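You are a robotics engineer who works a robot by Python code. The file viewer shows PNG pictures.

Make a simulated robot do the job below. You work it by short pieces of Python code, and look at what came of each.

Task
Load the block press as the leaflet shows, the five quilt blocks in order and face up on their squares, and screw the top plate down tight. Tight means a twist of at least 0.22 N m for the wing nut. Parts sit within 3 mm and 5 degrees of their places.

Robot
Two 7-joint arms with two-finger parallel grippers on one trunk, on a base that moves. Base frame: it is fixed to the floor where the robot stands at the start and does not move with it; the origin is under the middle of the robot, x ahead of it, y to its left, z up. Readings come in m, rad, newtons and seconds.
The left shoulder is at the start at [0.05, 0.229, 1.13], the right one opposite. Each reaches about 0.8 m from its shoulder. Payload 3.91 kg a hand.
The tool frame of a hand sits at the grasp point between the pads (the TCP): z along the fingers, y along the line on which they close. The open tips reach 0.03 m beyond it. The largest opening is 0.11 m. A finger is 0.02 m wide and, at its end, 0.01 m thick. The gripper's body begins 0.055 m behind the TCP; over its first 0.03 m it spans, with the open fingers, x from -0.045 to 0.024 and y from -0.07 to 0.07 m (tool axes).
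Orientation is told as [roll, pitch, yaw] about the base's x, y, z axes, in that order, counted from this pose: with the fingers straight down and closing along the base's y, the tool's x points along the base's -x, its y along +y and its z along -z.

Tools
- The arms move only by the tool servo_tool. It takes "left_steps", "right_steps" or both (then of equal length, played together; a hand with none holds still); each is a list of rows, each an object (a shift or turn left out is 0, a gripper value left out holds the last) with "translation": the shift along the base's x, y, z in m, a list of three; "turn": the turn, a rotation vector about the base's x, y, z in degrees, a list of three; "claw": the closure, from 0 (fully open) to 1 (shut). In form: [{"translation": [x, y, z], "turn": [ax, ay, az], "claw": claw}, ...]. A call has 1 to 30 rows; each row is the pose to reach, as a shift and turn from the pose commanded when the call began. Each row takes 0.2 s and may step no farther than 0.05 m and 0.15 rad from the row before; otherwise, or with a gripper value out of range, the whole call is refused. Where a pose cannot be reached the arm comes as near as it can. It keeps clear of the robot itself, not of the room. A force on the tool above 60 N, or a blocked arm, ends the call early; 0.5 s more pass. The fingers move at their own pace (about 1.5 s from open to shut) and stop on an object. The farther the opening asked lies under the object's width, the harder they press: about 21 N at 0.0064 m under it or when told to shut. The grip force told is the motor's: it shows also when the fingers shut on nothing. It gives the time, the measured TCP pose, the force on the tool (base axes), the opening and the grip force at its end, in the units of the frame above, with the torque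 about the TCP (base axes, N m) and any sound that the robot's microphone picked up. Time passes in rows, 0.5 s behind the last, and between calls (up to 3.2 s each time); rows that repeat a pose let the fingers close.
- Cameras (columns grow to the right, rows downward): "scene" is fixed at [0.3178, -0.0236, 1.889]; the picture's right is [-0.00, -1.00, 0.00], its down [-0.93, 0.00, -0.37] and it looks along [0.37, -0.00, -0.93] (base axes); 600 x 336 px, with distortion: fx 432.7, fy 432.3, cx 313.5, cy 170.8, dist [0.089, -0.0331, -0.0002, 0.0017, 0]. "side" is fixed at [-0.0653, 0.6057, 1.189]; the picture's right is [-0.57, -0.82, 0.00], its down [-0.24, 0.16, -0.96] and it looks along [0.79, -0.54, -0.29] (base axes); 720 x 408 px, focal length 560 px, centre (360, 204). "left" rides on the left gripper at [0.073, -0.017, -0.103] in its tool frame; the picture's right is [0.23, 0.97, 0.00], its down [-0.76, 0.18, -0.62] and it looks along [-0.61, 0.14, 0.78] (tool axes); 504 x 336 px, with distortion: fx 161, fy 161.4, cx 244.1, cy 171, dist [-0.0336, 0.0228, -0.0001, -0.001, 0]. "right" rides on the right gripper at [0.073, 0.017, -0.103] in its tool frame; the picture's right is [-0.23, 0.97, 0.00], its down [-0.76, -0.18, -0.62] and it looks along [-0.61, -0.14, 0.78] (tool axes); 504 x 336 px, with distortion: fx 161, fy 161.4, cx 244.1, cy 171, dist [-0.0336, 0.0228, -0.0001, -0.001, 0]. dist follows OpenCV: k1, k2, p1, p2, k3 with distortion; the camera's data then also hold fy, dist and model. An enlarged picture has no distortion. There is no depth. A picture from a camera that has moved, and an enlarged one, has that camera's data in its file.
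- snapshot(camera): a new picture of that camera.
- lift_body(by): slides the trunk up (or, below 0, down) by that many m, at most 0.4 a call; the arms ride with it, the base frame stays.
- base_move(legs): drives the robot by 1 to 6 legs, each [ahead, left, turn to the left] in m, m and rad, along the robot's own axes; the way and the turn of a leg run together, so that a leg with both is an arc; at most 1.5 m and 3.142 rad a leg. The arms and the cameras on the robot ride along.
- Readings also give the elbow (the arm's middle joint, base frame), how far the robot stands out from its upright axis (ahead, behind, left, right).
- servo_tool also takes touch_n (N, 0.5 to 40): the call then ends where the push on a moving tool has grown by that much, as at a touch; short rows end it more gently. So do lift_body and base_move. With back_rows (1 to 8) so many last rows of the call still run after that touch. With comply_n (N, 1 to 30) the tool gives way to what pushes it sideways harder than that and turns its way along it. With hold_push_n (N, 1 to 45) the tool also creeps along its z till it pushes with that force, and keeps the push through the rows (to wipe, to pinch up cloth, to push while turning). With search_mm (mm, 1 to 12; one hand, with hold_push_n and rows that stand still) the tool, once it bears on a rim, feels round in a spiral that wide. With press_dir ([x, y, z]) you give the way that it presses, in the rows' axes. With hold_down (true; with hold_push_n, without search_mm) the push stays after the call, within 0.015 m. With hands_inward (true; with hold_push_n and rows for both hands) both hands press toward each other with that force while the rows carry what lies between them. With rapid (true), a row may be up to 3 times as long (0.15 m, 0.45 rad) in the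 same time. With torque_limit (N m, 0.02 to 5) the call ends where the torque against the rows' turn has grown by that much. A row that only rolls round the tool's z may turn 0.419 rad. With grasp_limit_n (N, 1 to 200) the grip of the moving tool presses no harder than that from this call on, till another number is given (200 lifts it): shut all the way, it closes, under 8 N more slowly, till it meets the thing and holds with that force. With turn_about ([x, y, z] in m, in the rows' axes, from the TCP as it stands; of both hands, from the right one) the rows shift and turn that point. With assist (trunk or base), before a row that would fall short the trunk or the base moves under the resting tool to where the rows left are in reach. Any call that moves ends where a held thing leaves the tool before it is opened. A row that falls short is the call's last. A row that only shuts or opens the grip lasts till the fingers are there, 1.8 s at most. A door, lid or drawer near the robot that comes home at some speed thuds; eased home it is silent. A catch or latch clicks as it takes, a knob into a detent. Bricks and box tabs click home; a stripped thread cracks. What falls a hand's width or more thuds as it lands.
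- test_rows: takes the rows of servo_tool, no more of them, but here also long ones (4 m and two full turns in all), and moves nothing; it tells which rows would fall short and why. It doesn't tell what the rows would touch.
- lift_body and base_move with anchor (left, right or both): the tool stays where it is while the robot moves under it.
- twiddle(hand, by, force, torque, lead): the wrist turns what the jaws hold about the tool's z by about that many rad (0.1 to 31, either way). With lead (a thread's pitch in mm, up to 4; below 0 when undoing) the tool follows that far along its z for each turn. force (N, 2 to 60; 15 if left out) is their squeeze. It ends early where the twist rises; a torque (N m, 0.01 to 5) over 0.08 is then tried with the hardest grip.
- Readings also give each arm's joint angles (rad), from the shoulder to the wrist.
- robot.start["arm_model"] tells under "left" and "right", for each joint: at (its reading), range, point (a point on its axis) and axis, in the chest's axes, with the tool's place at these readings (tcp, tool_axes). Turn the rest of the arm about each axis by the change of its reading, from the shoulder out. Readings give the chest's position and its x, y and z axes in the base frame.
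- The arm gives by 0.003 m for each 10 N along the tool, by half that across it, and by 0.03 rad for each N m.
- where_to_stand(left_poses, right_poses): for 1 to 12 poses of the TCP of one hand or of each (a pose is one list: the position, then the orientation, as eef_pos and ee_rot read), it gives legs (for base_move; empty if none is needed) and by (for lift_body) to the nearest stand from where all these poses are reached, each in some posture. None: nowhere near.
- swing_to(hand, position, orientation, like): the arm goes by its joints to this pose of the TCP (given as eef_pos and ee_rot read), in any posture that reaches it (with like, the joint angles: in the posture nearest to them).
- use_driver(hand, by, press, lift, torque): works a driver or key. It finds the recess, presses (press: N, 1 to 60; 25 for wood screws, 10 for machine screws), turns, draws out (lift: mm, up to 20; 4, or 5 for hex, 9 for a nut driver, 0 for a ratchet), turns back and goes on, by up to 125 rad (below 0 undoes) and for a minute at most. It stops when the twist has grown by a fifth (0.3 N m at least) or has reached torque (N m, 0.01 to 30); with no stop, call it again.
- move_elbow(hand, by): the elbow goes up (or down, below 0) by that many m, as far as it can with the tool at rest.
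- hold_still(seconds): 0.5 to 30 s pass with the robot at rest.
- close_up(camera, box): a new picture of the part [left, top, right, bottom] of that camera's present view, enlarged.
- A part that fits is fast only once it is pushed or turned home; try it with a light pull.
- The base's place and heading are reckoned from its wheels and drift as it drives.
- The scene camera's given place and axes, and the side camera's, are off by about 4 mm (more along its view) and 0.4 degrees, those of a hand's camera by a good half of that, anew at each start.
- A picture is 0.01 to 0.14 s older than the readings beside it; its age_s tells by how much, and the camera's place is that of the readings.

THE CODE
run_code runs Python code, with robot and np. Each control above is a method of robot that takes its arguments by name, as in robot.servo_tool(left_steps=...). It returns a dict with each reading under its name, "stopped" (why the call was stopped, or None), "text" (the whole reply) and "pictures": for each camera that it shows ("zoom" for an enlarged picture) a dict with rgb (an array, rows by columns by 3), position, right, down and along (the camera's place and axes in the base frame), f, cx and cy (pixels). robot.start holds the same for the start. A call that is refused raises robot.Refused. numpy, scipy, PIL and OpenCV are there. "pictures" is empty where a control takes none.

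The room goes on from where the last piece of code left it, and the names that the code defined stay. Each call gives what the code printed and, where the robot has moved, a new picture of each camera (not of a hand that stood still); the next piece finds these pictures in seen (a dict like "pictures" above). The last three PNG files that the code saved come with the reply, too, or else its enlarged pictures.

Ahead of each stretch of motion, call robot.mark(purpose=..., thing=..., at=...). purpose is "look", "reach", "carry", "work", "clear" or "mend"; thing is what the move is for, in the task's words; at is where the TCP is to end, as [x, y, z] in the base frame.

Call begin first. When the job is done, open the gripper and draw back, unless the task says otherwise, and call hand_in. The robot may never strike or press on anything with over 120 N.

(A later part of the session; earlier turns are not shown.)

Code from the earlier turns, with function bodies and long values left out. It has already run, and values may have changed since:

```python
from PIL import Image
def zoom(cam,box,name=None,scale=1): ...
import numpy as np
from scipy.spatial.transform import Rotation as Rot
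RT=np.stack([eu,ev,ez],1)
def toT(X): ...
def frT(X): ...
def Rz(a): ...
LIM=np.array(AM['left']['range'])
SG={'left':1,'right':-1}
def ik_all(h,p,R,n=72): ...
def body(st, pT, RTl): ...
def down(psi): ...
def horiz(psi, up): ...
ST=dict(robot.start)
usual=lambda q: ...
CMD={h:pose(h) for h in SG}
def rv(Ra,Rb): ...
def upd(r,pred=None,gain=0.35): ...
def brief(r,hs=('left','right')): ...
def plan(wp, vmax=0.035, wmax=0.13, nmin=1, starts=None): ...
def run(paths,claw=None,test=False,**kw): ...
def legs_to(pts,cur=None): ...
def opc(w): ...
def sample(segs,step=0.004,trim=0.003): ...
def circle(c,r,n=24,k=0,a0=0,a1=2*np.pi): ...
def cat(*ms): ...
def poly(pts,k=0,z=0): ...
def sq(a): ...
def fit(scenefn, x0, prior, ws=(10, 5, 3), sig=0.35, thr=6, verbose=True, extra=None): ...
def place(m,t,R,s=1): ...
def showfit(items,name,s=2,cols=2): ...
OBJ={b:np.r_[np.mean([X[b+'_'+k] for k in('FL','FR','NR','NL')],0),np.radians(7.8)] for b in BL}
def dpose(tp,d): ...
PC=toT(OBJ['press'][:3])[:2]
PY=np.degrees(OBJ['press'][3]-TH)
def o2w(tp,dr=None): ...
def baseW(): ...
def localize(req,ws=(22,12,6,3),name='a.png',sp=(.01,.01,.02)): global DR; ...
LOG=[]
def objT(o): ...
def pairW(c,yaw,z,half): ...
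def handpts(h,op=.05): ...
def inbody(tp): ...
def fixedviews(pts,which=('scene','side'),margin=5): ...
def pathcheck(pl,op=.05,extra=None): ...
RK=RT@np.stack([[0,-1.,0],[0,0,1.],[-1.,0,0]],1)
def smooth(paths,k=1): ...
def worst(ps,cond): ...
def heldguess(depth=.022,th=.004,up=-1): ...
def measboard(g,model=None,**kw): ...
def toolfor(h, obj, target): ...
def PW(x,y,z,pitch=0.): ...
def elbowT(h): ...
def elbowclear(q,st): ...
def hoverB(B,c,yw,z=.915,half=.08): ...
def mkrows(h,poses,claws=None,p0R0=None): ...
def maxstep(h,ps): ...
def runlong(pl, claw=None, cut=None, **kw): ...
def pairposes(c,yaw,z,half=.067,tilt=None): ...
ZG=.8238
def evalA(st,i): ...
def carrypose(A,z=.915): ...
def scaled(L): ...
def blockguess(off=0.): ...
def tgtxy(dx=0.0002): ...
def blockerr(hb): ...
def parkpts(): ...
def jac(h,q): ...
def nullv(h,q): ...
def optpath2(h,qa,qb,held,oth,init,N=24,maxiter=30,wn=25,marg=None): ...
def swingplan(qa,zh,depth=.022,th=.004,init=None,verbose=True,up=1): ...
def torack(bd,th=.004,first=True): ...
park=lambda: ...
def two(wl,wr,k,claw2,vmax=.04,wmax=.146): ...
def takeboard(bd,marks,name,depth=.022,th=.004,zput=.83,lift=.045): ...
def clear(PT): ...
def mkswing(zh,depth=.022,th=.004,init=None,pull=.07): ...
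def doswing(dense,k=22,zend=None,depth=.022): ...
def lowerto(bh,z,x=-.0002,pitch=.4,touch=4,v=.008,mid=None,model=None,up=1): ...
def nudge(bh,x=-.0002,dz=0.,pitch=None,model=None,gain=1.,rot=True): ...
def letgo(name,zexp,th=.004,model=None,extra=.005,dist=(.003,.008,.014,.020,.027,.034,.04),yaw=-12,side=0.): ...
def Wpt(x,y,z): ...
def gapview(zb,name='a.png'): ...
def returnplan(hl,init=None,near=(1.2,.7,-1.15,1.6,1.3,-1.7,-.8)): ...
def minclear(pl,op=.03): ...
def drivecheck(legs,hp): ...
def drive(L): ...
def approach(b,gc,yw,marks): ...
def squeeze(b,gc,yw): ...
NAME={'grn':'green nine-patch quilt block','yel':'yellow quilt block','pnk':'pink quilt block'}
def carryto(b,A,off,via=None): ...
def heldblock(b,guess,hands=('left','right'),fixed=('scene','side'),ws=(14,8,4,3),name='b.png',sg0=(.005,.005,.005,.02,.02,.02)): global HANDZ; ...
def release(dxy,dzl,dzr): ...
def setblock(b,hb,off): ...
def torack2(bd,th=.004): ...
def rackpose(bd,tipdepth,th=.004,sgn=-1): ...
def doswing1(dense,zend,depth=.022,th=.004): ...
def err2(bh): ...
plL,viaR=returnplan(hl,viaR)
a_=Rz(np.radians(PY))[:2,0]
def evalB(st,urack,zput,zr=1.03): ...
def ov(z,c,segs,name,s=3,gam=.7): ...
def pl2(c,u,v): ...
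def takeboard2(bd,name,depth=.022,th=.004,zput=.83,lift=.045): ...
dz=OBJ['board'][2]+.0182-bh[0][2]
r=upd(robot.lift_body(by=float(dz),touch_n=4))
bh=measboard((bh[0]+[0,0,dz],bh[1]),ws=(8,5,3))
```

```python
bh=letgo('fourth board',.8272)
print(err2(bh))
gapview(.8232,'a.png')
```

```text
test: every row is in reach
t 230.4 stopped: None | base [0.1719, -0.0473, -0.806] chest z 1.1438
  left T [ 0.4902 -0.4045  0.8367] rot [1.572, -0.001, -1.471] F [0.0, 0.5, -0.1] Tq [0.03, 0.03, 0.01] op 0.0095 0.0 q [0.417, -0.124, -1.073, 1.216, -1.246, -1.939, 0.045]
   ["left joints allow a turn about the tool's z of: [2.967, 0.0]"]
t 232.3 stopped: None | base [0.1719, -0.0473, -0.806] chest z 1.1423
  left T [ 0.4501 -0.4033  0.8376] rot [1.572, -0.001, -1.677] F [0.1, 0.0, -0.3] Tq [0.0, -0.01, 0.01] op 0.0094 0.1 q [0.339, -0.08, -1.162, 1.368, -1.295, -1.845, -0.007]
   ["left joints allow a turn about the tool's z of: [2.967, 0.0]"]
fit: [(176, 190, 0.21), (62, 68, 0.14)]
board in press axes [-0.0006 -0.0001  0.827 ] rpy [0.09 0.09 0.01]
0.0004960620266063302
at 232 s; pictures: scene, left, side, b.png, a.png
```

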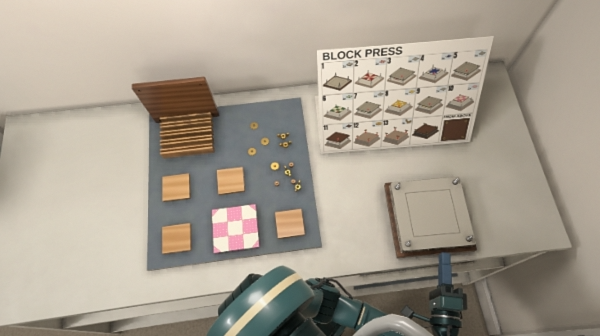

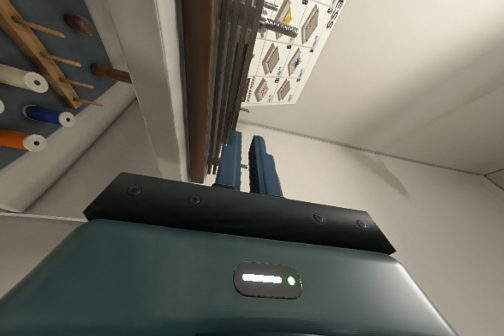

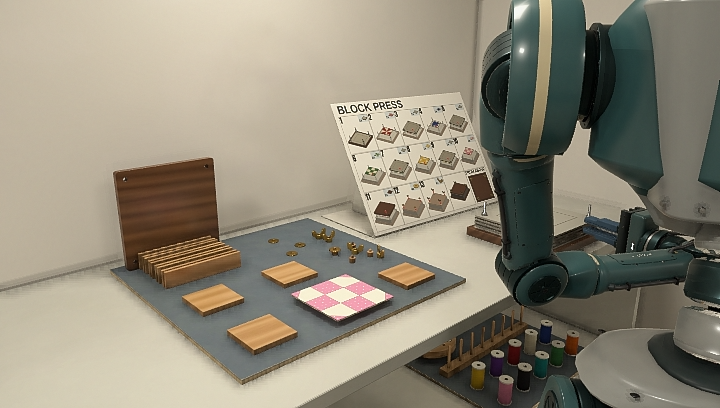

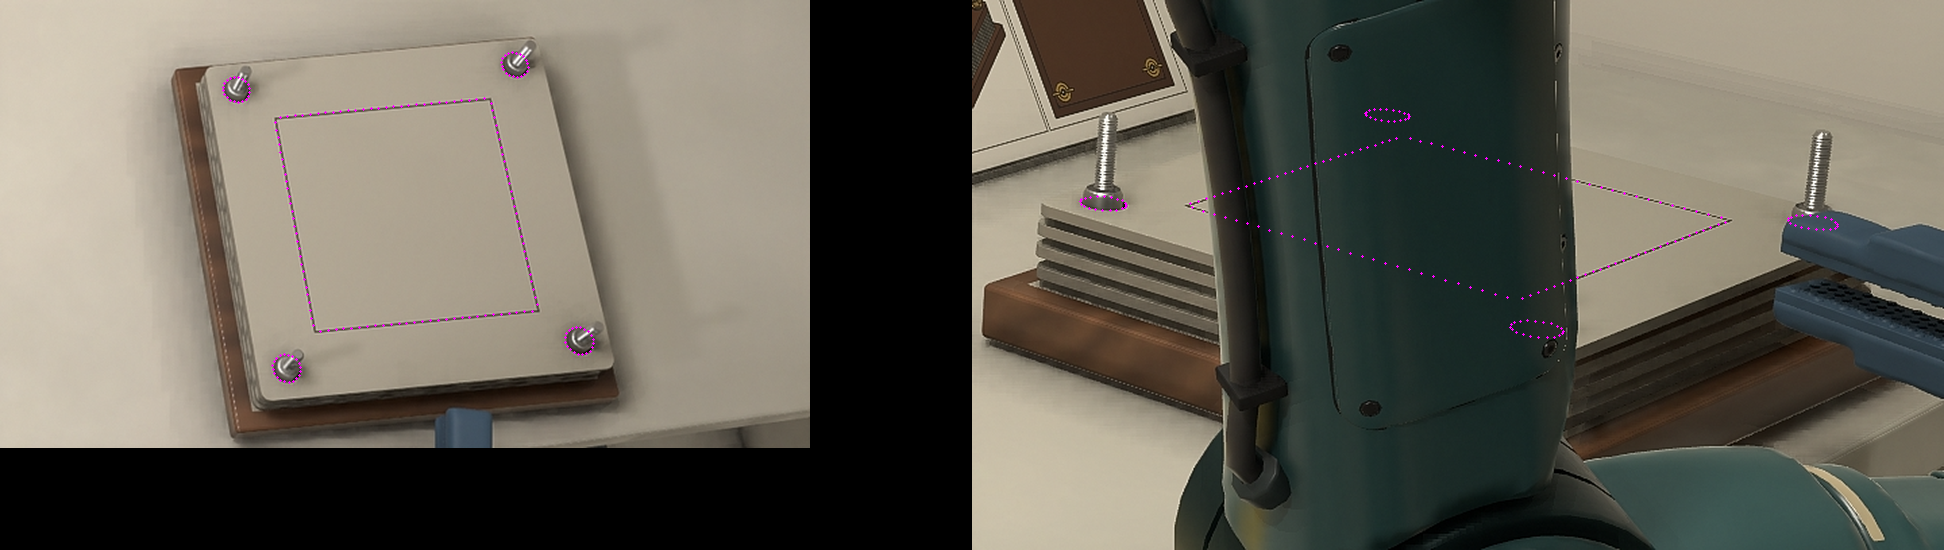

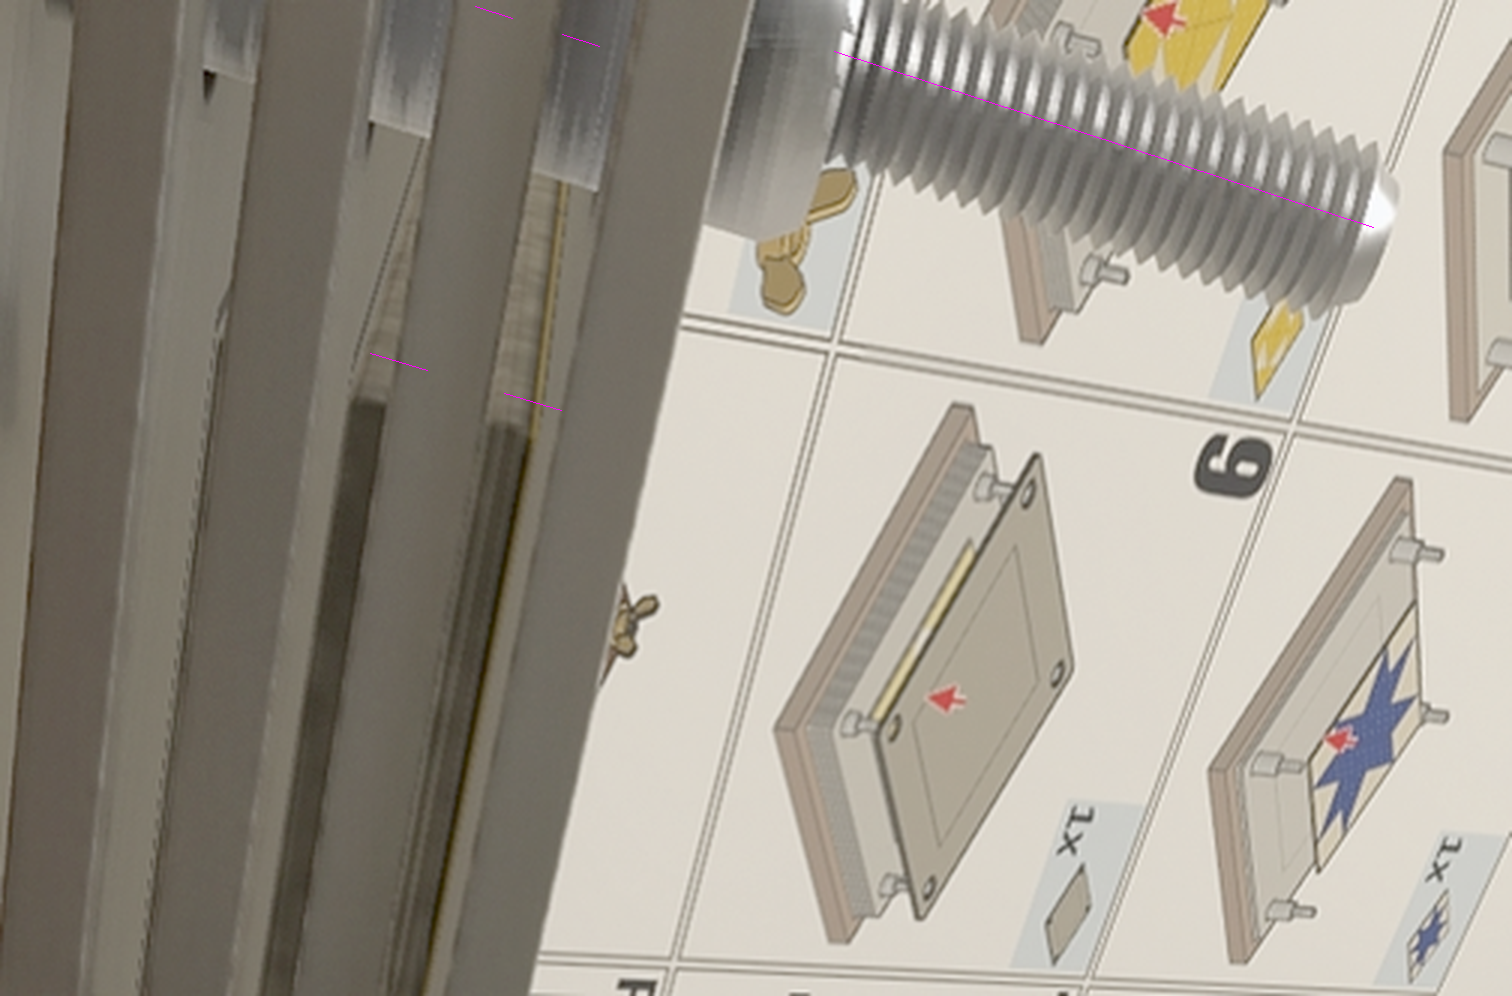

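```python
OBJ['board']=np.r_[bh[0],Rot.from_matrix(bh[1]).as_euler('xyz')[2]]
g=(frT([.965,.2093,.8777]),RK)
vs=fixedviews([g[0]+g[1]@[x,y,0] for x,y in sq(.095)])
ims=[]
for p_,c_ in vs:
    segs=[[g[0]+g[1]@[*sq(.09)[i],0],g[0]+g[1]@[*sq(.09)[(i+1)%4],0]] for i in range(4)]
    ims.append(ov(p_,c_,segs,None,2,.55))
ims[0].save('a.png');ims[1].save('b.png')
ims=[]
for x in(-.075,.075):
    for p_,c_ in fixedviews([g[0]+g[1]@[x,.075,0]]):
        ims.append(ov(p_,c_,[place(circle([x,.075,0],.0035,24),*g)[0]],None,1,.5))
o=Image.new('RGB',(1320,816))
for i,im in enumerate(ims): o.paste(im,(600*(i%2),408*(i//2)))
o.save('c.png');print(RK)
```

```text
[[ 0.1349  0.     -0.9909]
 [-0.9909  0.     -0.1349]
 [ 0.      1.      0.    ]]
at 232 s; pictures: a.png, b.png, c.png
```

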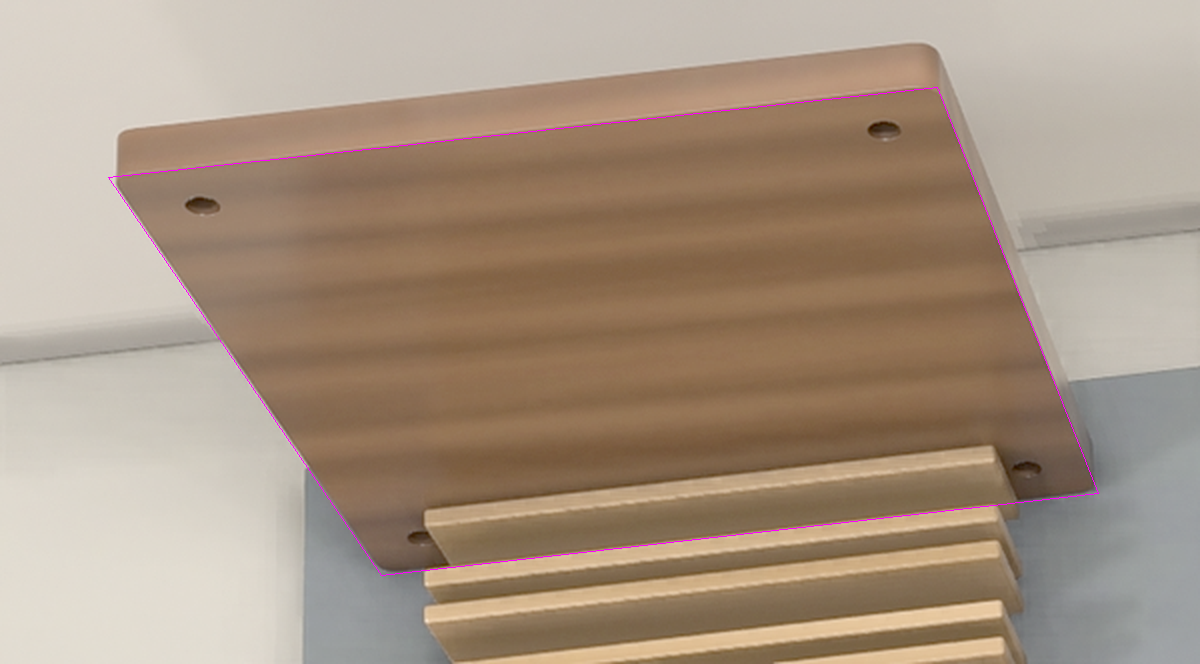

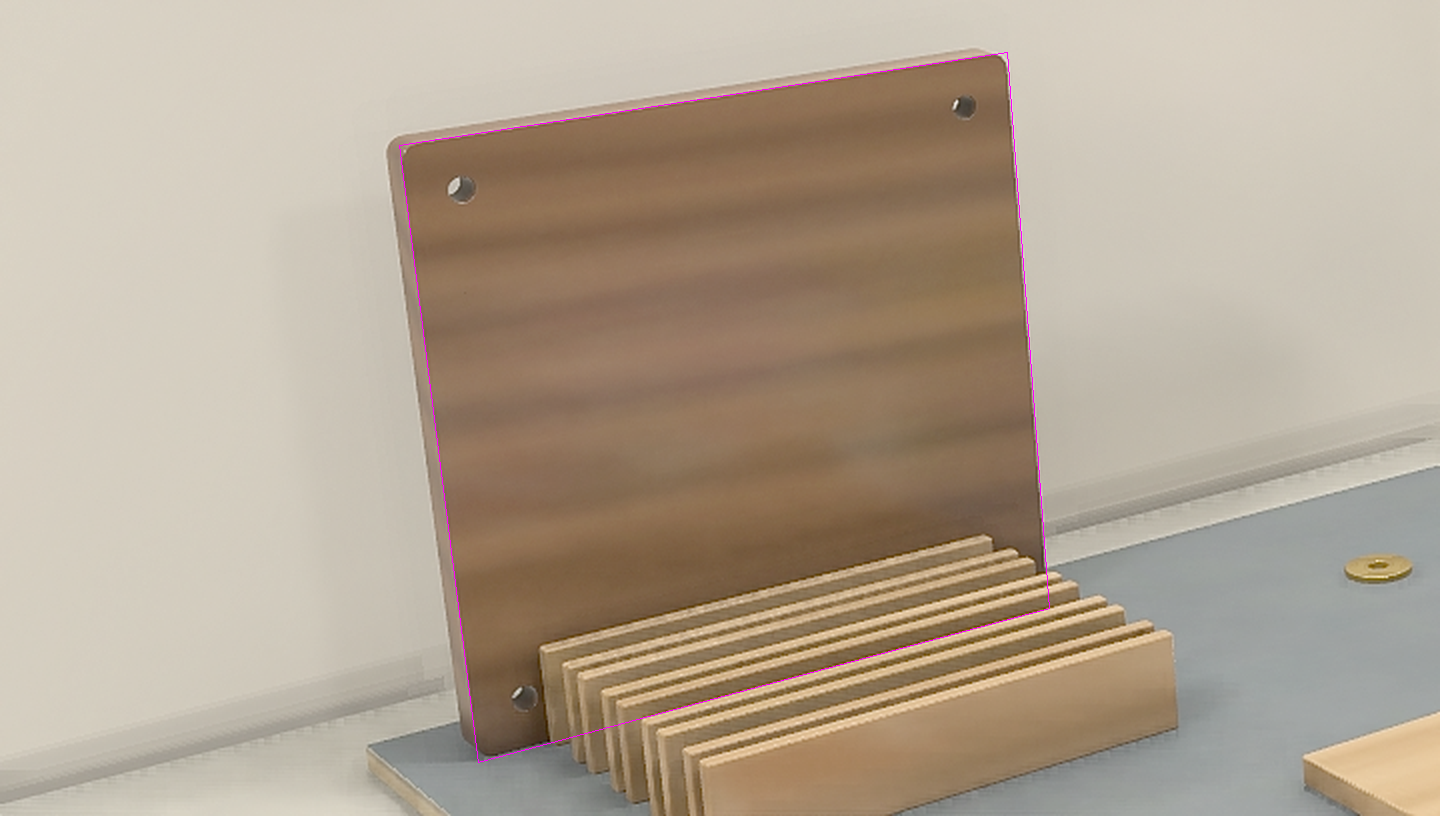

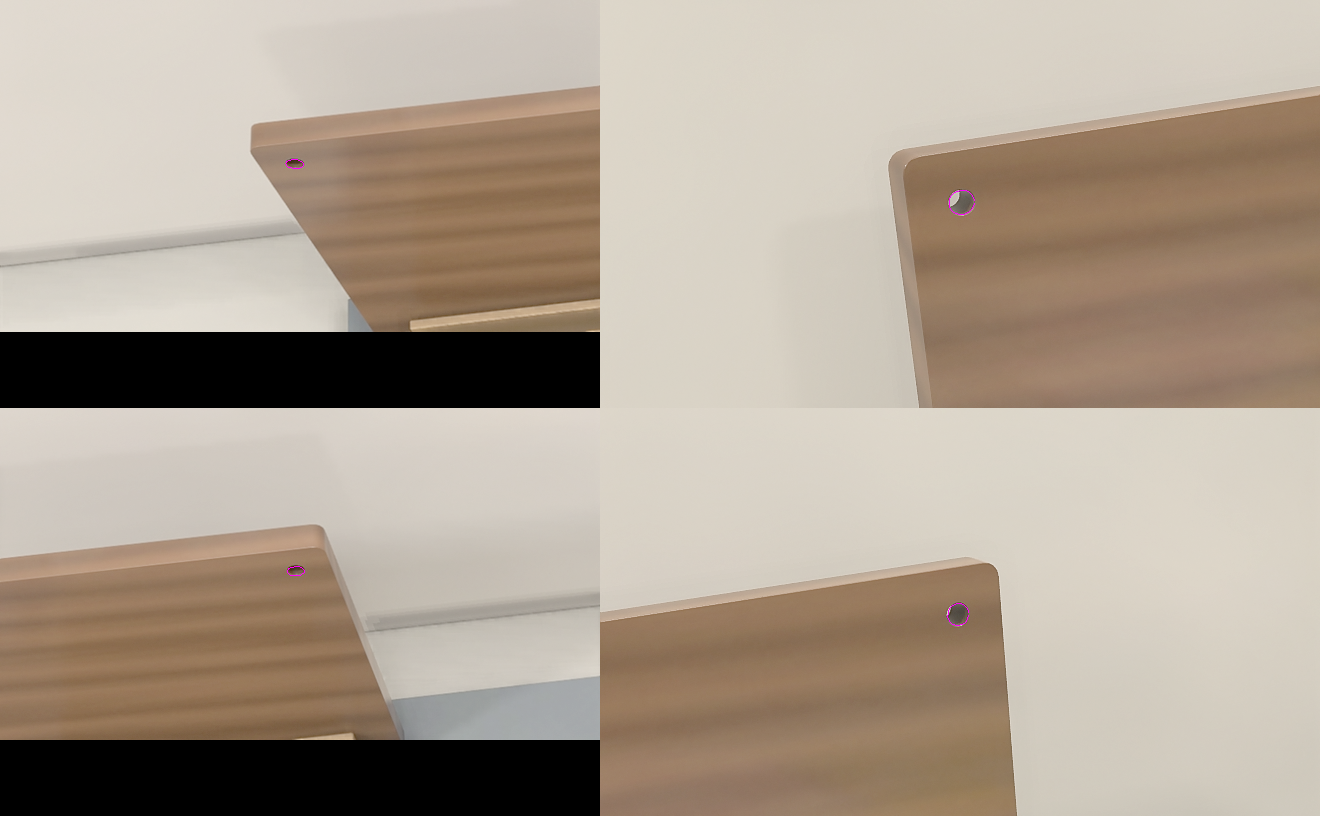

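```python
z=zoom('side',[362,160,502,239]);Image.fromarray(z['rgb']).resize((1440,816),Image.LANCZOS).save('a.png')
z=zoom('scene',[318,112,398,157]);z2=zoom('scene',[398,104,478,149])
o=Image.new('RGB',(1800,504));o.paste(Image.fromarray(z['rgb']).resize((900,504),Image.LANCZOS),(0,0));o.paste(Image.fromarray(z2['rgb']).resize((900,504),Image.LANCZOS),(900,0));o.save('c.png')
def platem(r=.00375,half=.09,hs=.075):
    return cat(*[circle([x,y,0],r,20) for x,y in sq(hs)],sample(poly(sq(half)),.006,.008))
vs=fixedviews([g[0]+g[1]@[x,y,0] for x,y in sq(.095)])
scn_=lambda x:[(p_,c_,*place(platem(.00375+x[6],.09+x[7],.075+x[8]),*dpose(g,x[:6]))) for p_,c_ in vs]
x,sd=fit(scn_,np.zeros(9),lambda x:x/np.array([.003]*3+[.02]*3+[.001]*3),ws=(5,3,2),sig=.5,thr=2)
print(x*1000,sd*1000);tpR=dpose(g,x[:6]);print(toT(tpR[0]),np.degrees(rv(RT.T@tpR[1],RT.T@RK)));showfit(scn_(x),'b.png',1.35,2)
```

```text
fit: [(180, 189, 0.2), (156, 185, 0.27)]
[ 0.5909  0.1098 -0.0068 -1.0242  1.4992  1.5817 -0.3984 -0.1288  0.0749] [0.0409 0.0259 0.0469 0.3888 0.4153 0.4634 0.0388 0.0245 0.0395]
[0.9656 0.2093 0.8777] [-0.0466  0.093   0.0906]
at 232 s; pictures: a.png, c.png, b.png
```

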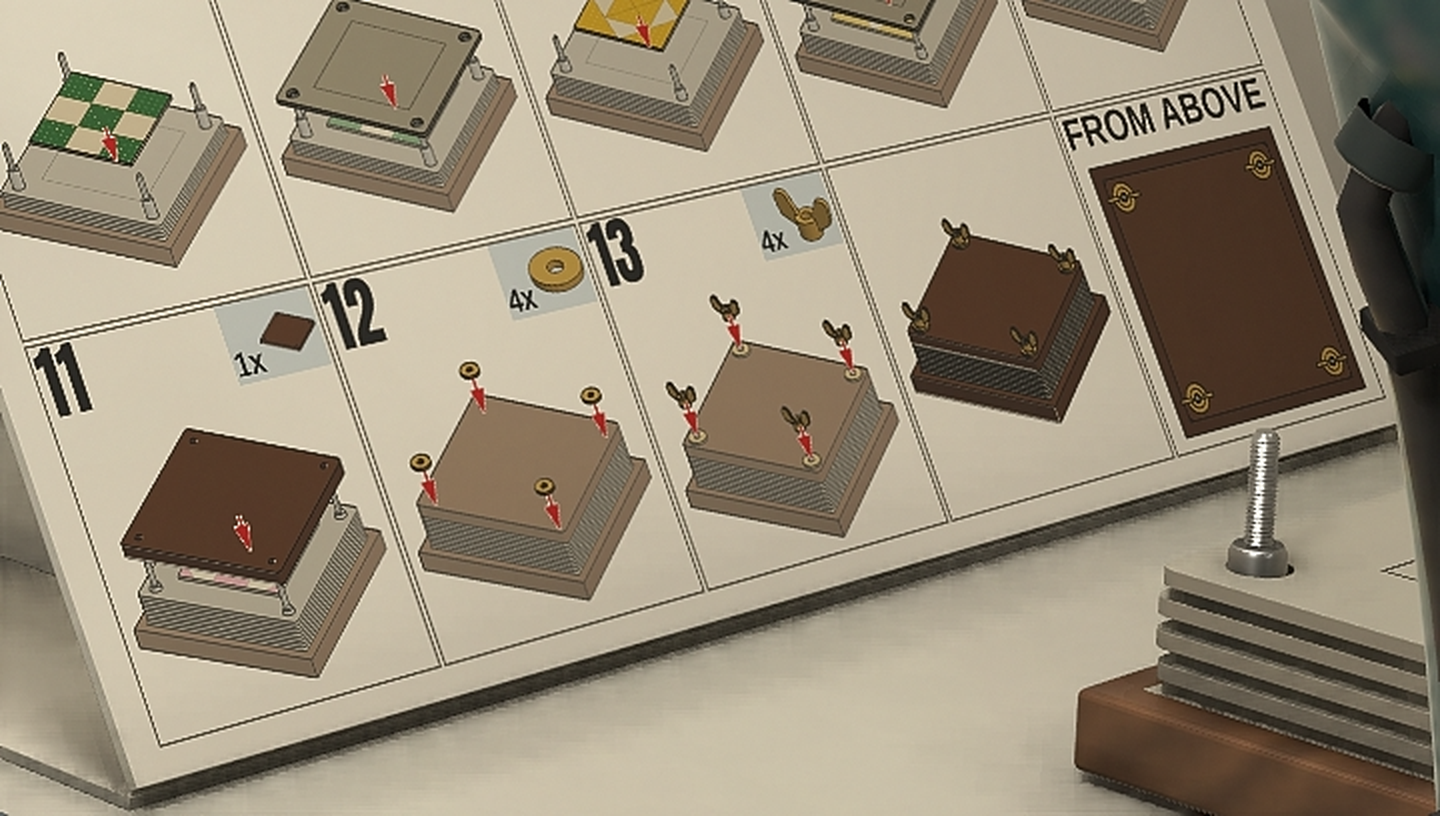

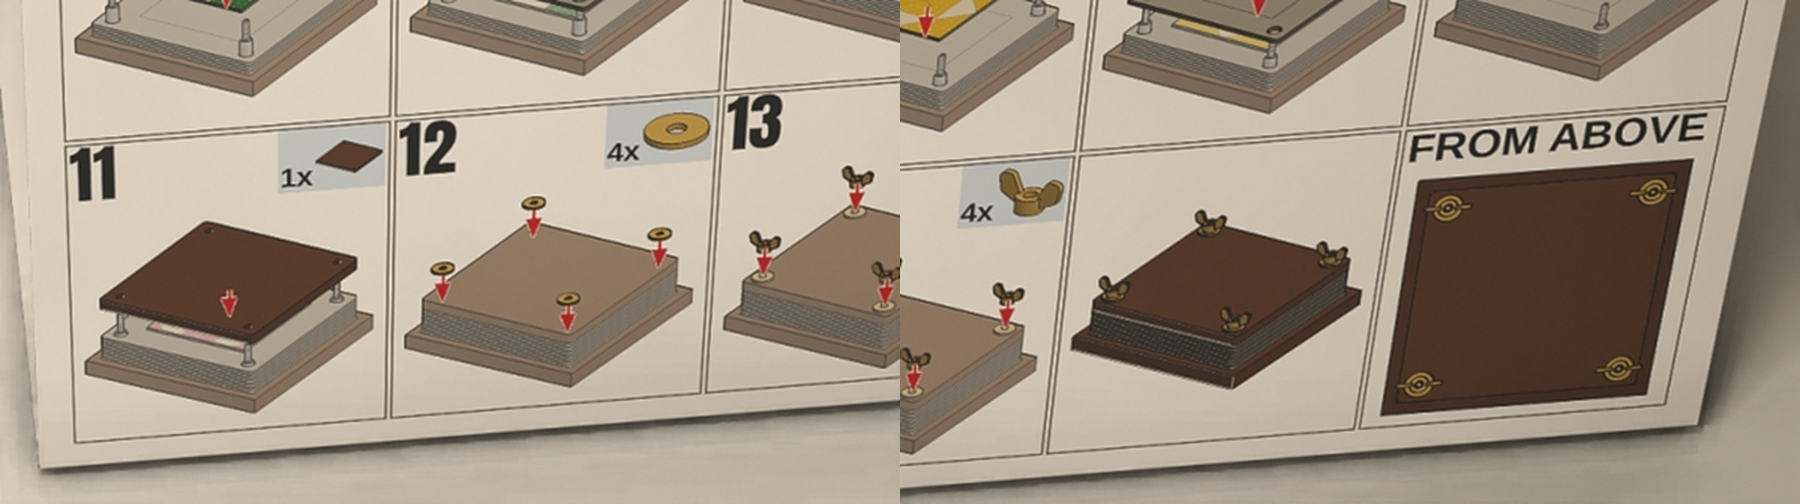

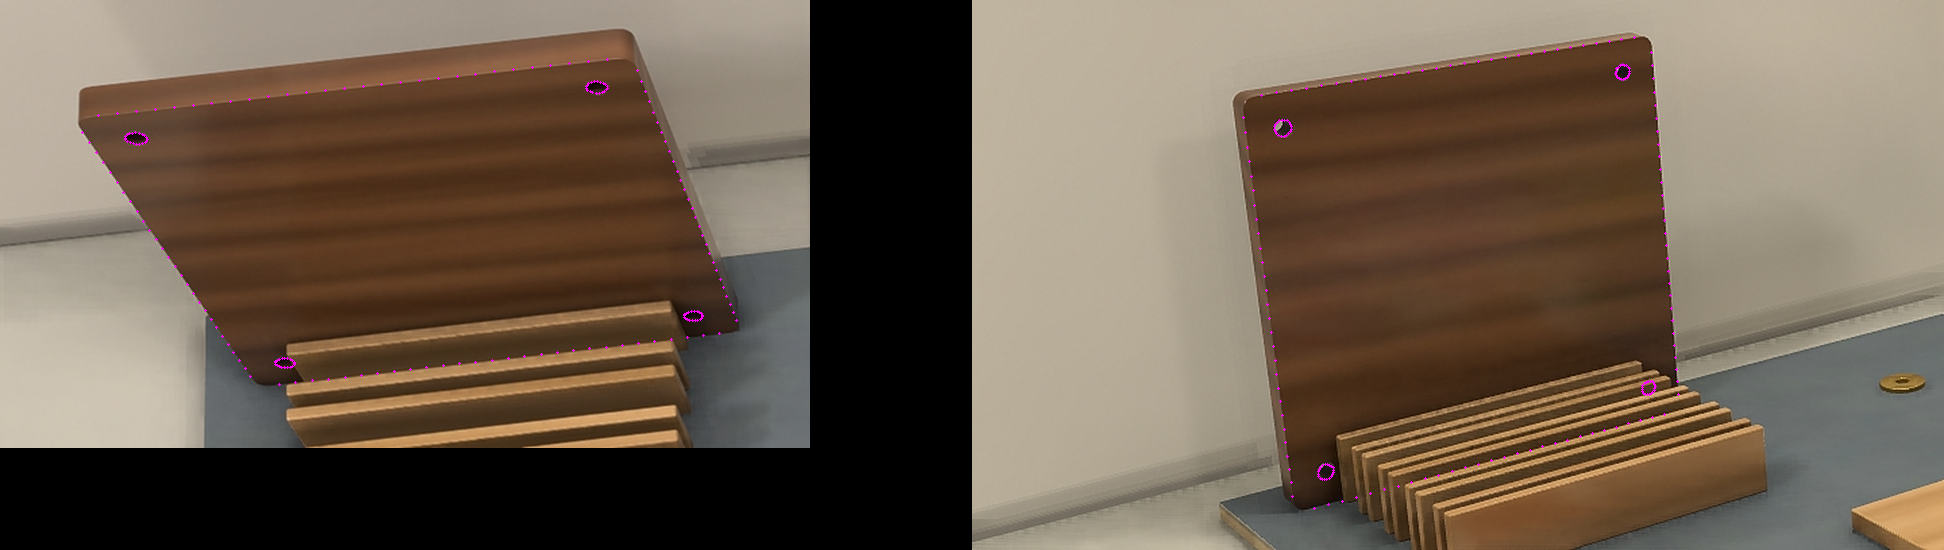

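```python
TPM=platem(.00338,.08987,.075)
def evalC(st):
    def bb(h,pT,Rl,cond=usual):
        Q=ik_all(h,*body(st,pT,Rl),48);Q=Q[[cond(q) for q in Q]] if len(Q) else Q
        return None if not len(Q) else Q[Q[:,7].argmax()].round(2)
    return dict(blkR=bb('right',[*(PC-.067*a_),.859],down(PY)),rack=bb('left',[.9716,.21,1.015],down(-90)),rack2=bb('left',[.9716,.21,.972],down(-90)),put=bb('left',[*(PC-.094*a_),.85],horiz(PY,1)))
for st in [(.169,-.069,-54,1.15),(.18,-.05,-54,1.18),(.19,-.06,-54,1.19),(.2,-.06,-54,1.2),(.2,-.07,-56,1.2),(.21,-.07,-56,1.22),(.19,-.04,-58,1.18),(.21,-.09,-58,1.21)]:
    o=evalC(st);kx=.205-.68*(st[3]-1.13);Bm=Rz(np.radians(st[2]))
    print(st,'knee',round(.485-st[0]-max((Bm@[kx,y,0])[0] for y in(.195,-.195)),3))
    for k,v in o.items(): print('   ',k,v)
print(LIM, {k:v for k,v in ST.items() if 'stand' in k or 'out' in k})
```

```text
(0.169, -0.069, -54, 1.15) knee 0.046
    blkR [ 1.33 -0.11 -1.55  1.05  1.34 -1.49  0.26  0.29]
    rack None
    rack2 None
    put [ 0.34 -0.19 -0.91  1.22 -1.41 -1.82 -0.    0.19]
(0.18, -0.05, -54, 1.18) knee 0.047
    blkR [ 1.29 -0.07 -1.59  1.03  1.33 -1.43  0.22  0.33]
    rack [-0.66  1.83 -0.03  0.5   2.29 -1.44 -1.66  0.47]
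    rack2 [ 1.5   1.47 -1.59  0.51  1.65 -1.52 -1.59  0.47]
    put [ 0.42 -0.25 -0.97  0.97 -1.31 -1.85  0.16  0.15]
(0.19, -0.06, -54, 1.19) knee 0.041
    blkR [ 1.27 -0.04 -1.6   1.1   1.31 -1.42  0.27  0.36]
    rack [-0.36  1.77 -0.17  0.61  2.13 -1.43 -1.61  0.58]
    rack2 [-0.6   1.75 -0.1   0.6   2.26 -1.32 -1.64  0.55]
    put [ 0.39 -0.25 -0.98  0.98 -1.33 -1.86  0.18  0.15]
(0.2, -0.06, -54, 1.2) knee 0.035
    blkR [ 1.26 -0.01 -1.62  1.15  1.3  -1.4   0.28  0.39]
    rack [-0.15  1.8  -0.48  0.73  2.2  -1.35 -1.58  0.65]
    rack2 [-0.19  1.69 -0.36  0.72  2.08 -1.32 -1.56  0.68]
    put [ 0.38 -0.29 -0.98  0.91 -1.34 -1.86  0.22  0.12]
(0.2, -0.07, -56, 1.2) knee 0.035
    blkR [ 1.24 -0.07 -1.6   1.12  1.27 -1.42  0.28  0.33]
    rack [ 0.15  1.77 -0.73  0.7   2.14 -1.38 -1.61  0.63]
    rack2 [ 0.39  1.68 -0.89  0.69  2.02 -1.35 -1.59  0.65]
    put [ 0.3  -0.25 -0.89  1.01 -1.44 -1.84  0.18  0.15]
(0.21, -0.07, -56, 1.22) knee 0.033
    blkR [ 1.14 -0.05 -1.52  1.14  1.15 -1.46  0.26  0.36]
    rack [ 0.42  1.77 -0.97  0.8   2.09 -1.33 -1.56  0.68]
    rack2 [ 0.47  1.7  -1.08  0.77  2.11 -1.26 -1.57  0.74]
    put [ 0.35 -0.27 -0.98  0.89 -1.33 -1.89  0.28  0.12]
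(0.19, -0.04, -58, 1.18) knee 0.039
    blkR [ 1.28 -0.14 -1.57  0.96  1.3  -1.44  0.14  0.26]
    rack [ 0.01  1.83 -0.69  0.7   2.27 -1.38 -1.6   0.6 ]
    rack2 [ 0.14  1.74 -0.73  0.7   2.14 -1.34 -1.57  0.67]
    put [ 0.39 -0.26 -0.86  0.99 -1.4  -1.84  0.14  0.14]
(0.21, -0.09, -58, 1.21) knee 0.03
    blkR [ 1.2  -0.1  -1.61  1.16  1.23 -1.43  0.31  0.3 ]
    rack [ 0.49  1.81 -1.14  0.73  2.2  -1.34 -1.66  0.66]
    rack2 [ 0.85  1.73 -1.42  0.71  2.09 -1.3  -1.65  0.67]
    put [ 0.19 -0.24 -0.81  1.09 -1.55 -1.82  0.18  0.16]
[[-1.1519  2.9671]
 [-0.4014  2.5656]
 [-2.5656  2.5656]
 [ 0.0349  2.5133]
 [-2.8623  2.8623]
 [-2.0071  2.0071]
 [-3.002   3.002 ]] {'stands out': [0.463, 0.295, 0.295, 0.529], "left joints allow a turn about the tool's z of": [2.967, 0.0], "right joints allow a turn about the tool's z of": [3.316, -2.618]}
at 232 s; pictures: none, as the robot has not moved
```

```python
b='pnk';c,yw=objT(b);gc=c[:2];B=(.15,-.07,0.)
print(c,yw,body((*B,0),c,np.eye(3))[0],baseW())
for h,s in zip(SG,pairposes(gc,yw,ZG,.067)):
    Q=ik_all(h,*body((*B,1.19),*s),48);Q=Q[[usual(q) for q in Q]];print(h,Q[Q[:,7].argmax()].round(2))
robot.mark(purpose='reach',thing=NAME[b],at=list(map(float,pairW(gc,yw,ZG,.067)[0][0])))
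r=upd(robot.lift_body(by=.046));brief(r)
hl,hr=hoverB(B,gc,yw,.93)
plL,viaR2=returnplan(hl,viaR);n=len(plL['left'])
pathcheck(plL);print(minclear(plL))
rt=run(plL,test=True)
```

```text
[0.6256 0.0947 0.8001] 0.021070294433424317 [0.4756 0.1647 0.8001] [  0.1688  -0.069  -53.8794]
left [ 1.31  0.77 -1.76  1.57  1.38 -1.19 -0.72  0.81]
right [ 1.19 -0.16 -1.59  0.93  1.25 -1.37 -0.45  0.25]
t 233.4 stopped: None | base [0.1719, -0.0473, -0.806] chest z 1.1882
  left T [ 0.4492 -0.4038  0.8824] rot [1.572, -0.002, -1.677] F [-0.6, 0.3, -0.3] Tq [0.02, 0.04, 0.02] op 0.0094 0.1 q [0.34, -0.08, -1.166, 1.365, -1.292, -1.85, -0.003]
  right T [ 0.225  -0.4941  1.053 ] rot [0.003, 0.002, 0.762] F [-0.1, -0.3, -0.5] Tq [-0.02, 0.02, 0.0] op 0.05 0.1 q [1.574, 0.934, -1.379, 2.129, 1.676, -1.738, -0.361]
cost 8.708765050450495
[ 0.46 -0.41  0.88] [ 0.96 -0.27 -0.01] [ 0.35 -0.07 -1.17  1.37 -1.28 -1.82 -0.  ] [ 0.42 -0.09  0.9 ] {'leaf': 0.331, 'table': 0.047, 'studs': 0.06, 'arm': 0.071, 'other': 0.111}
[ 0.46 -0.46  0.9 ] [ 0.84 -0.54 -0.06] [ 0.4   0.02 -1.17  1.52 -1.13 -1.54 -0.  ] [ 0.45 -0.09  0.91] {'leaf': 0.334, 'table': 0.047, 'studs': 0.041, 'arm': 0.066, 'other': 0.11}
[ 0.48 -0.5   0.92] [ 0.56 -0.81 -0.18] [ 0.5   0.21 -1.11  1.7  -0.76 -1.15 -0.1 ] [ 0.51 -0.07  0.92] {'leaf': 0.318, 'table': 0.058, 'studs': 0.038, 'arm': 0.066, 'other': 0.138}
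[ 0.56 -0.48  0.92] [ 0.33 -0.8  -0.51] [ 0.66  0.5  -0.99  1.84  0.05 -1.05 -0.42] [ 0.6  -0.04  0.97] {'leaf': 0.243, 'table': 0.081, 'studs': 0.044, 'arm': 0.104, 'other': 0.21}
[ 0.6  -0.41  0.92] [ 0.17 -0.56 -0.81] [ 0.78  0.69 -0.95  1.88  0.67 -1.26 -0.66] [ 0.64 -0.01  1.02] {'leaf': 0.212, 'table': 0.072, 'studs': 0.072, 'arm': 0.157, 'other': 0.27}
[ 0.63 -0.34  0.92] [ 0.06 -0.2  -0.98] [ 0.89  0.76 -0.93  1.79  1.03 -1.6  -0.77] [ 0.66 -0.01  1.05] {'leaf': 0.183, 'table': 0.075, 'studs': 0.044, 'arm': 0.186, 'other': 0.318}
[ 0.65 -0.31  0.93] [-0.01 -0.01 -1.  ] [ 0.94  0.79 -0.92  1.73  1.17 -1.78 -0.81] [ 0.67 -0.01  1.06] {'leaf': 0.177, 'table': 0.089, 'studs': 0.045, 'arm': 0.199, 'other': 0.341}
19 [ 0.94  0.79 -0.92  1.73  1.17 -1.78 -0.81]
left {'rack': 0.407, 'leaf': 0.168, 'table': 0.066, 'studs': 0.024, 'wall': 0.24}
0.02410600706882856
test: every row is in reach
at 233 s; pictures: scene, right, left, side
```

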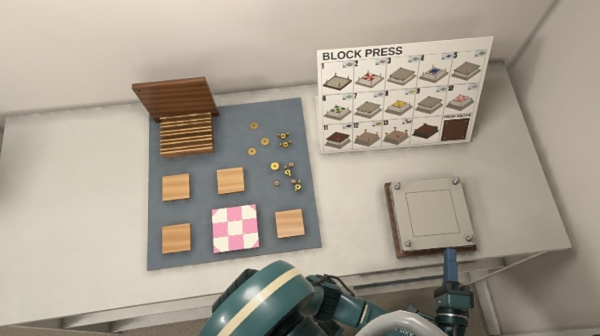

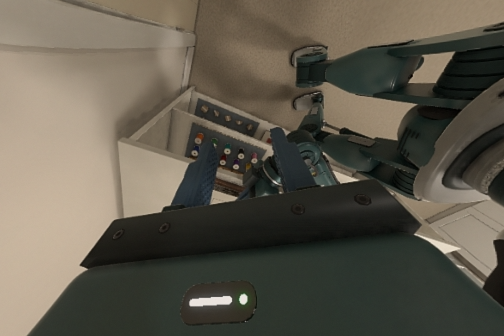

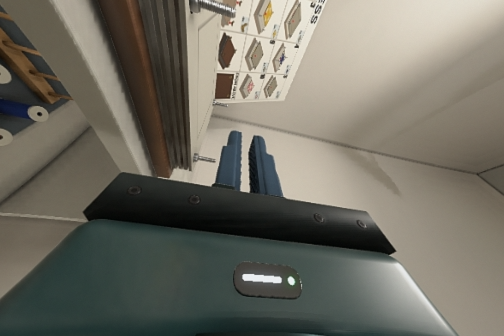

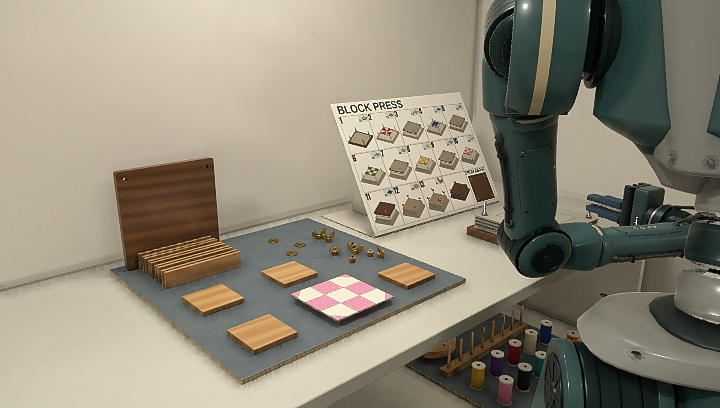

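```python
B=(.155,-.064,2.)
hl,hr=hoverB(B,gc,yw,.93)
pl,viaR2=returnplan(hl,viaR2);n=len(pl['left'])
pathcheck(pl);assert minclear(pl)>.015
rt=run(pl,test=True);assert 'every row' in rt['text']
r=run(pl,claw={'left':[opc(.009)]*7+[opc(.05)]*(n-7)});brief(r);assert not r['stopped']
L=legs_to([B],baseW());print(L);k_,m_=drivecheck(L,{h:inbody(CMD[h]) for h in SG});assert k_>.035 and m_>.025
r=drive(L);brief(r);print(baseW())
LOG.append(localize({'left':[['pnk']]},ws=(30,16,8,4,3),sp=(.01,.01,.03)))
```

```text
cost 8.383527446951074
[ 0.46 -0.41  0.88] [ 0.96 -0.27 -0.01] [ 0.35 -0.07 -1.17  1.38 -1.27 -1.82 -0.  ] [ 0.42 -0.09  0.9 ] {'leaf': 0.331, 'table': 0.047, 'studs': 0.061, 'arm': 0.071, 'other': 0.11}
[ 0.46 -0.46  0.9 ] [ 0.84 -0.54 -0.08] [ 0.4   0.01 -1.16  1.52 -1.11 -1.55 -0.04] [ 0.45 -0.09  0.91] {'leaf': 0.334, 'table': 0.049, 'studs': 0.04, 'arm': 0.066, 'other': 0.108}
[ 0.48 -0.5   0.92] [ 0.56 -0.8  -0.21] [ 0.49  0.2  -1.1   1.72 -0.73 -1.17 -0.17] [ 0.51 -0.07  0.92] {'leaf': 0.324, 'table': 0.062, 'studs': 0.039, 'arm': 0.065, 'other': 0.133}
[ 0.55 -0.48  0.92] [ 0.3  -0.8  -0.52] [ 0.65  0.49 -0.98  1.86  0.07 -1.06 -0.49] [ 0.59 -0.04  0.97] {'leaf': 0.25, 'table': 0.082, 'studs': 0.04, 'arm': 0.107, 'other': 0.201}
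[ 0.59 -0.42  0.92] [ 0.14 -0.56 -0.81] [ 0.77  0.67 -0.94  1.88  0.68 -1.27 -0.71] [ 0.64 -0.02  1.02] {'leaf': 0.218, 'table': 0.071, 'studs': 0.069, 'arm': 0.152, 'other': 0.258}
[ 0.62 -0.36  0.92] [ 0.05 -0.2  -0.98] [ 0.88  0.71 -0.93  1.79  1.01 -1.62 -0.79] [ 0.65 -0.02  1.04] {'leaf': 0.196, 'table': 0.074, 'studs': 0.055, 'arm': 0.179, 'other': 0.3}
[ 0.63 -0.32  0.93] [-0.01 -0.01 -1.  ] [ 0.94  0.72 -0.92  1.72  1.15 -1.81 -0.81] [ 0.66 -0.03  1.06] {'leaf': 0.191, 'table': 0.089, 'studs': 0.046, 'arm': 0.192, 'other': 0.319}
19 [ 0.94  0.72 -0.92  1.72  1.15 -1.81 -0.81]
left {'rack': 0.429, 'leaf': 0.18, 'table': 0.066, 'studs': 0.026, 'wall': 0.241}
test: every row is in reach
t 237.7 stopped: None | base [0.1719, -0.0473, -0.806] chest z 1.189
  left T [ 0.6258 -0.3248  0.9313] rot [-0.001, -0.015, -2.417] F [-0.3, -0.2, 0.4] Tq [0.01, 0.0, 0.04] op 0.0492 0.0 q [0.937, 0.716, -0.908, 1.714, 1.143, -1.817, -0.824]
  right T [ 0.225  -0.494   1.0534] rot [0.003, 0.002, 0.762] F [-0.1, -0.2, 0.4] Tq [0.01, -0.05, -0.01] op 0.05 0.1 q [1.573, 0.934, -1.379, 2.129, 1.676, -1.737, -0.361]
   ["left joints allow a turn about the tool's z of: [2.269, -3.84]"]
[[-0.015202114184810904, -0.001606922727442467, 0.9752790583150993]]
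{'rack': 0.222, 'leaf': 0.135, 'table': 0.097, 'studs': 0.048, 'wall': 0.181}
knee clearance 0.062
t 240.7 stopped: None | base [0.1586, -0.0521, 0.143] chest z 1.1889
  left T [0.6234 0.1565 0.9326] rot [-0.002, -0.016, -1.466] F [-0.4, -0.4, 0.2] Tq [-0.01, -0.01, 0.02] op 0.0492 0.1 q [0.937, 0.716, -0.908, 1.716, 1.141, -1.817, -0.824]
  right T [ 0.5278 -0.2647  1.0541] rot [-0.001, 0.005, 1.71] F [-0.2, -0.6, 0.2] Tq [-0.01, -0.01, 0.0] op 0.05 0.0 q [1.573, 0.934, -1.379, 2.129, 1.676, -1.737, -0.361]
[ 0.155  -0.072   0.4943]
fit: [(55, 77, 0.48)]
drift step mm/mrad [ 0.4  0.3 18.9] hand [array([ 0. , -0. , -0.4,  0.2,  0. ,  0. ])] base [ 0.1554 -0.0717  1.5795]
at 241 s; pictures: scene, right, left, side, a.png
```

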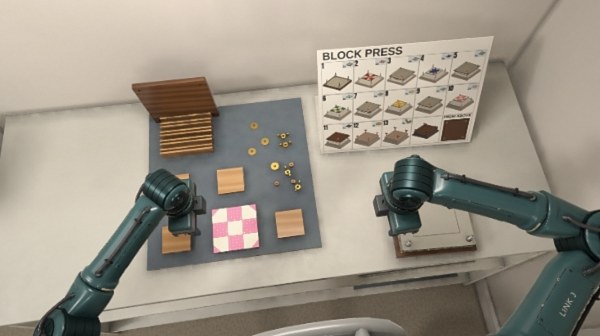

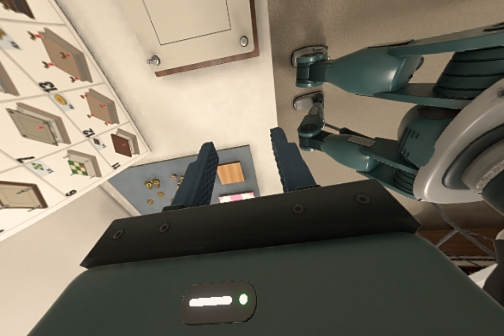

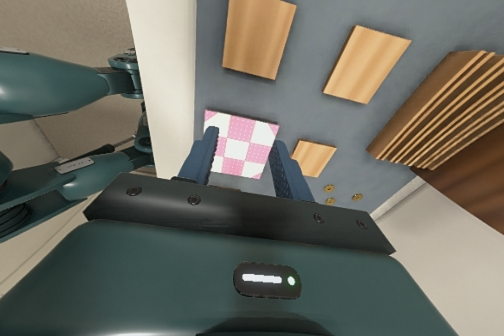

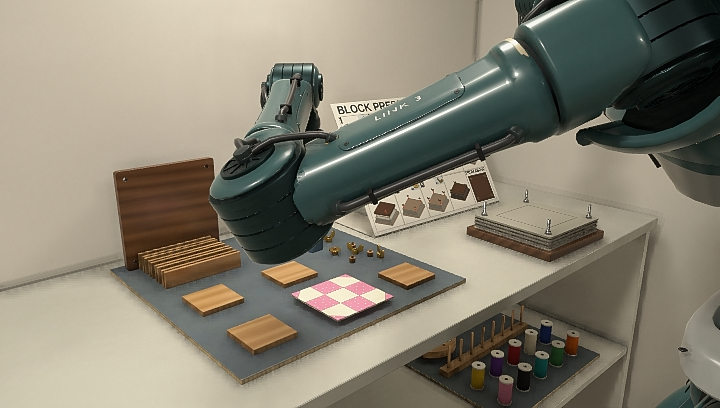

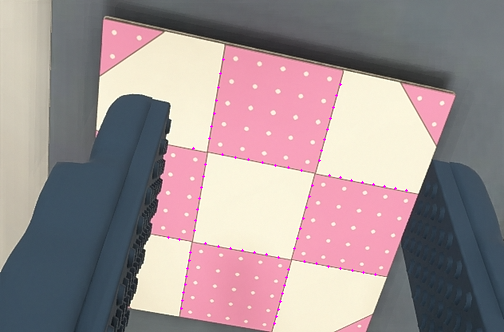

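```python
a=pairW(gc,yw,.88,.076);b_=pairW(gc,yw,.843,.073)
pl=smooth(plan({'left':[a[0],b_[0]],'right':[a[1],b_[1]]},vmax=.03))
ok=min(min(clear(toT(handpts('right',.05)@o2w(tp)[1].T+o2w(tp)[0]))[k] for k in('studs','leaf')) for tp in pl['right']);print(ok);assert ok>.03
g2=pairW(gc,yw,ZG,.066);rt=run({'left':pl['left']+[g2[0]],'right':pl['right']+[g2[1]]},test=True);assert 'every row' in rt['text']
approach(b,gc,yw,{'left':[['pnk']],'right':[['pnk']]})
```

```text
0.17272665783932936
test: every row is in reach
left {'rack': 0.265, 'leaf': 0.32, 'table': 0.01, 'studs': 0.45, 'wall': 0.349}
right {'rack': 0.27, 'leaf': 0.214, 'table': 0.01, 'studs': 0.173, 'wall': 0.349}
test: every row is in reach
t 244.3 stopped: None | base [0.1585, -0.0521, 0.143] chest z 1.1879
  left T [0.6256 0.1576 0.843 ] rot [-0.001, -0.017, -1.457] F [0.5, -0.3, -0.1] Tq [0.02, 0.02, -0.03] op 0.0492 0.1 q [0.81, 0.686, -0.974, 1.607, 1.025, -1.627, -0.876]
  right T [0.6239 0.0099 0.8419] rot [0.005, -0.015, 1.684] F [-1.0, 1.1, -0.2] Tq [-0.02, 0.03, 0.03] op 0.05 0.0 q [1.255, -0.059, -1.632, 1.086, 1.319, -1.377, -0.365]
   ["left joints allow a turn about the tool's z of: [2.269, -4.363]", "right joints allow a turn about the tool's z of: [3.491, -2.618]"]
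fit: [(22, 32, 0.39), (29, 33, 0.42)]
drift step mm/mrad [-0.4  0.7  1.9] hand [array([-0.4, -0.7,  0.1, -0.2, -0.3, -0.8]), array([ 0.3,  0.9, -1. ,  0.2, -0.4,  0.4])] base [ 0.155  -0.0709  1.6882]
left [0.6246 0.1681 0.8428] [ -0.0511  -1.0293 -90.0804] vs wish [-0.2 -1.3 -0.2]
right [0.627  0.0238 0.8405] [ 0.2903 -0.9304 90.0146] vs wish [ 1.9  0.4 -2.5]
at 244 s; pictures: scene, right, left, side, a.png
```

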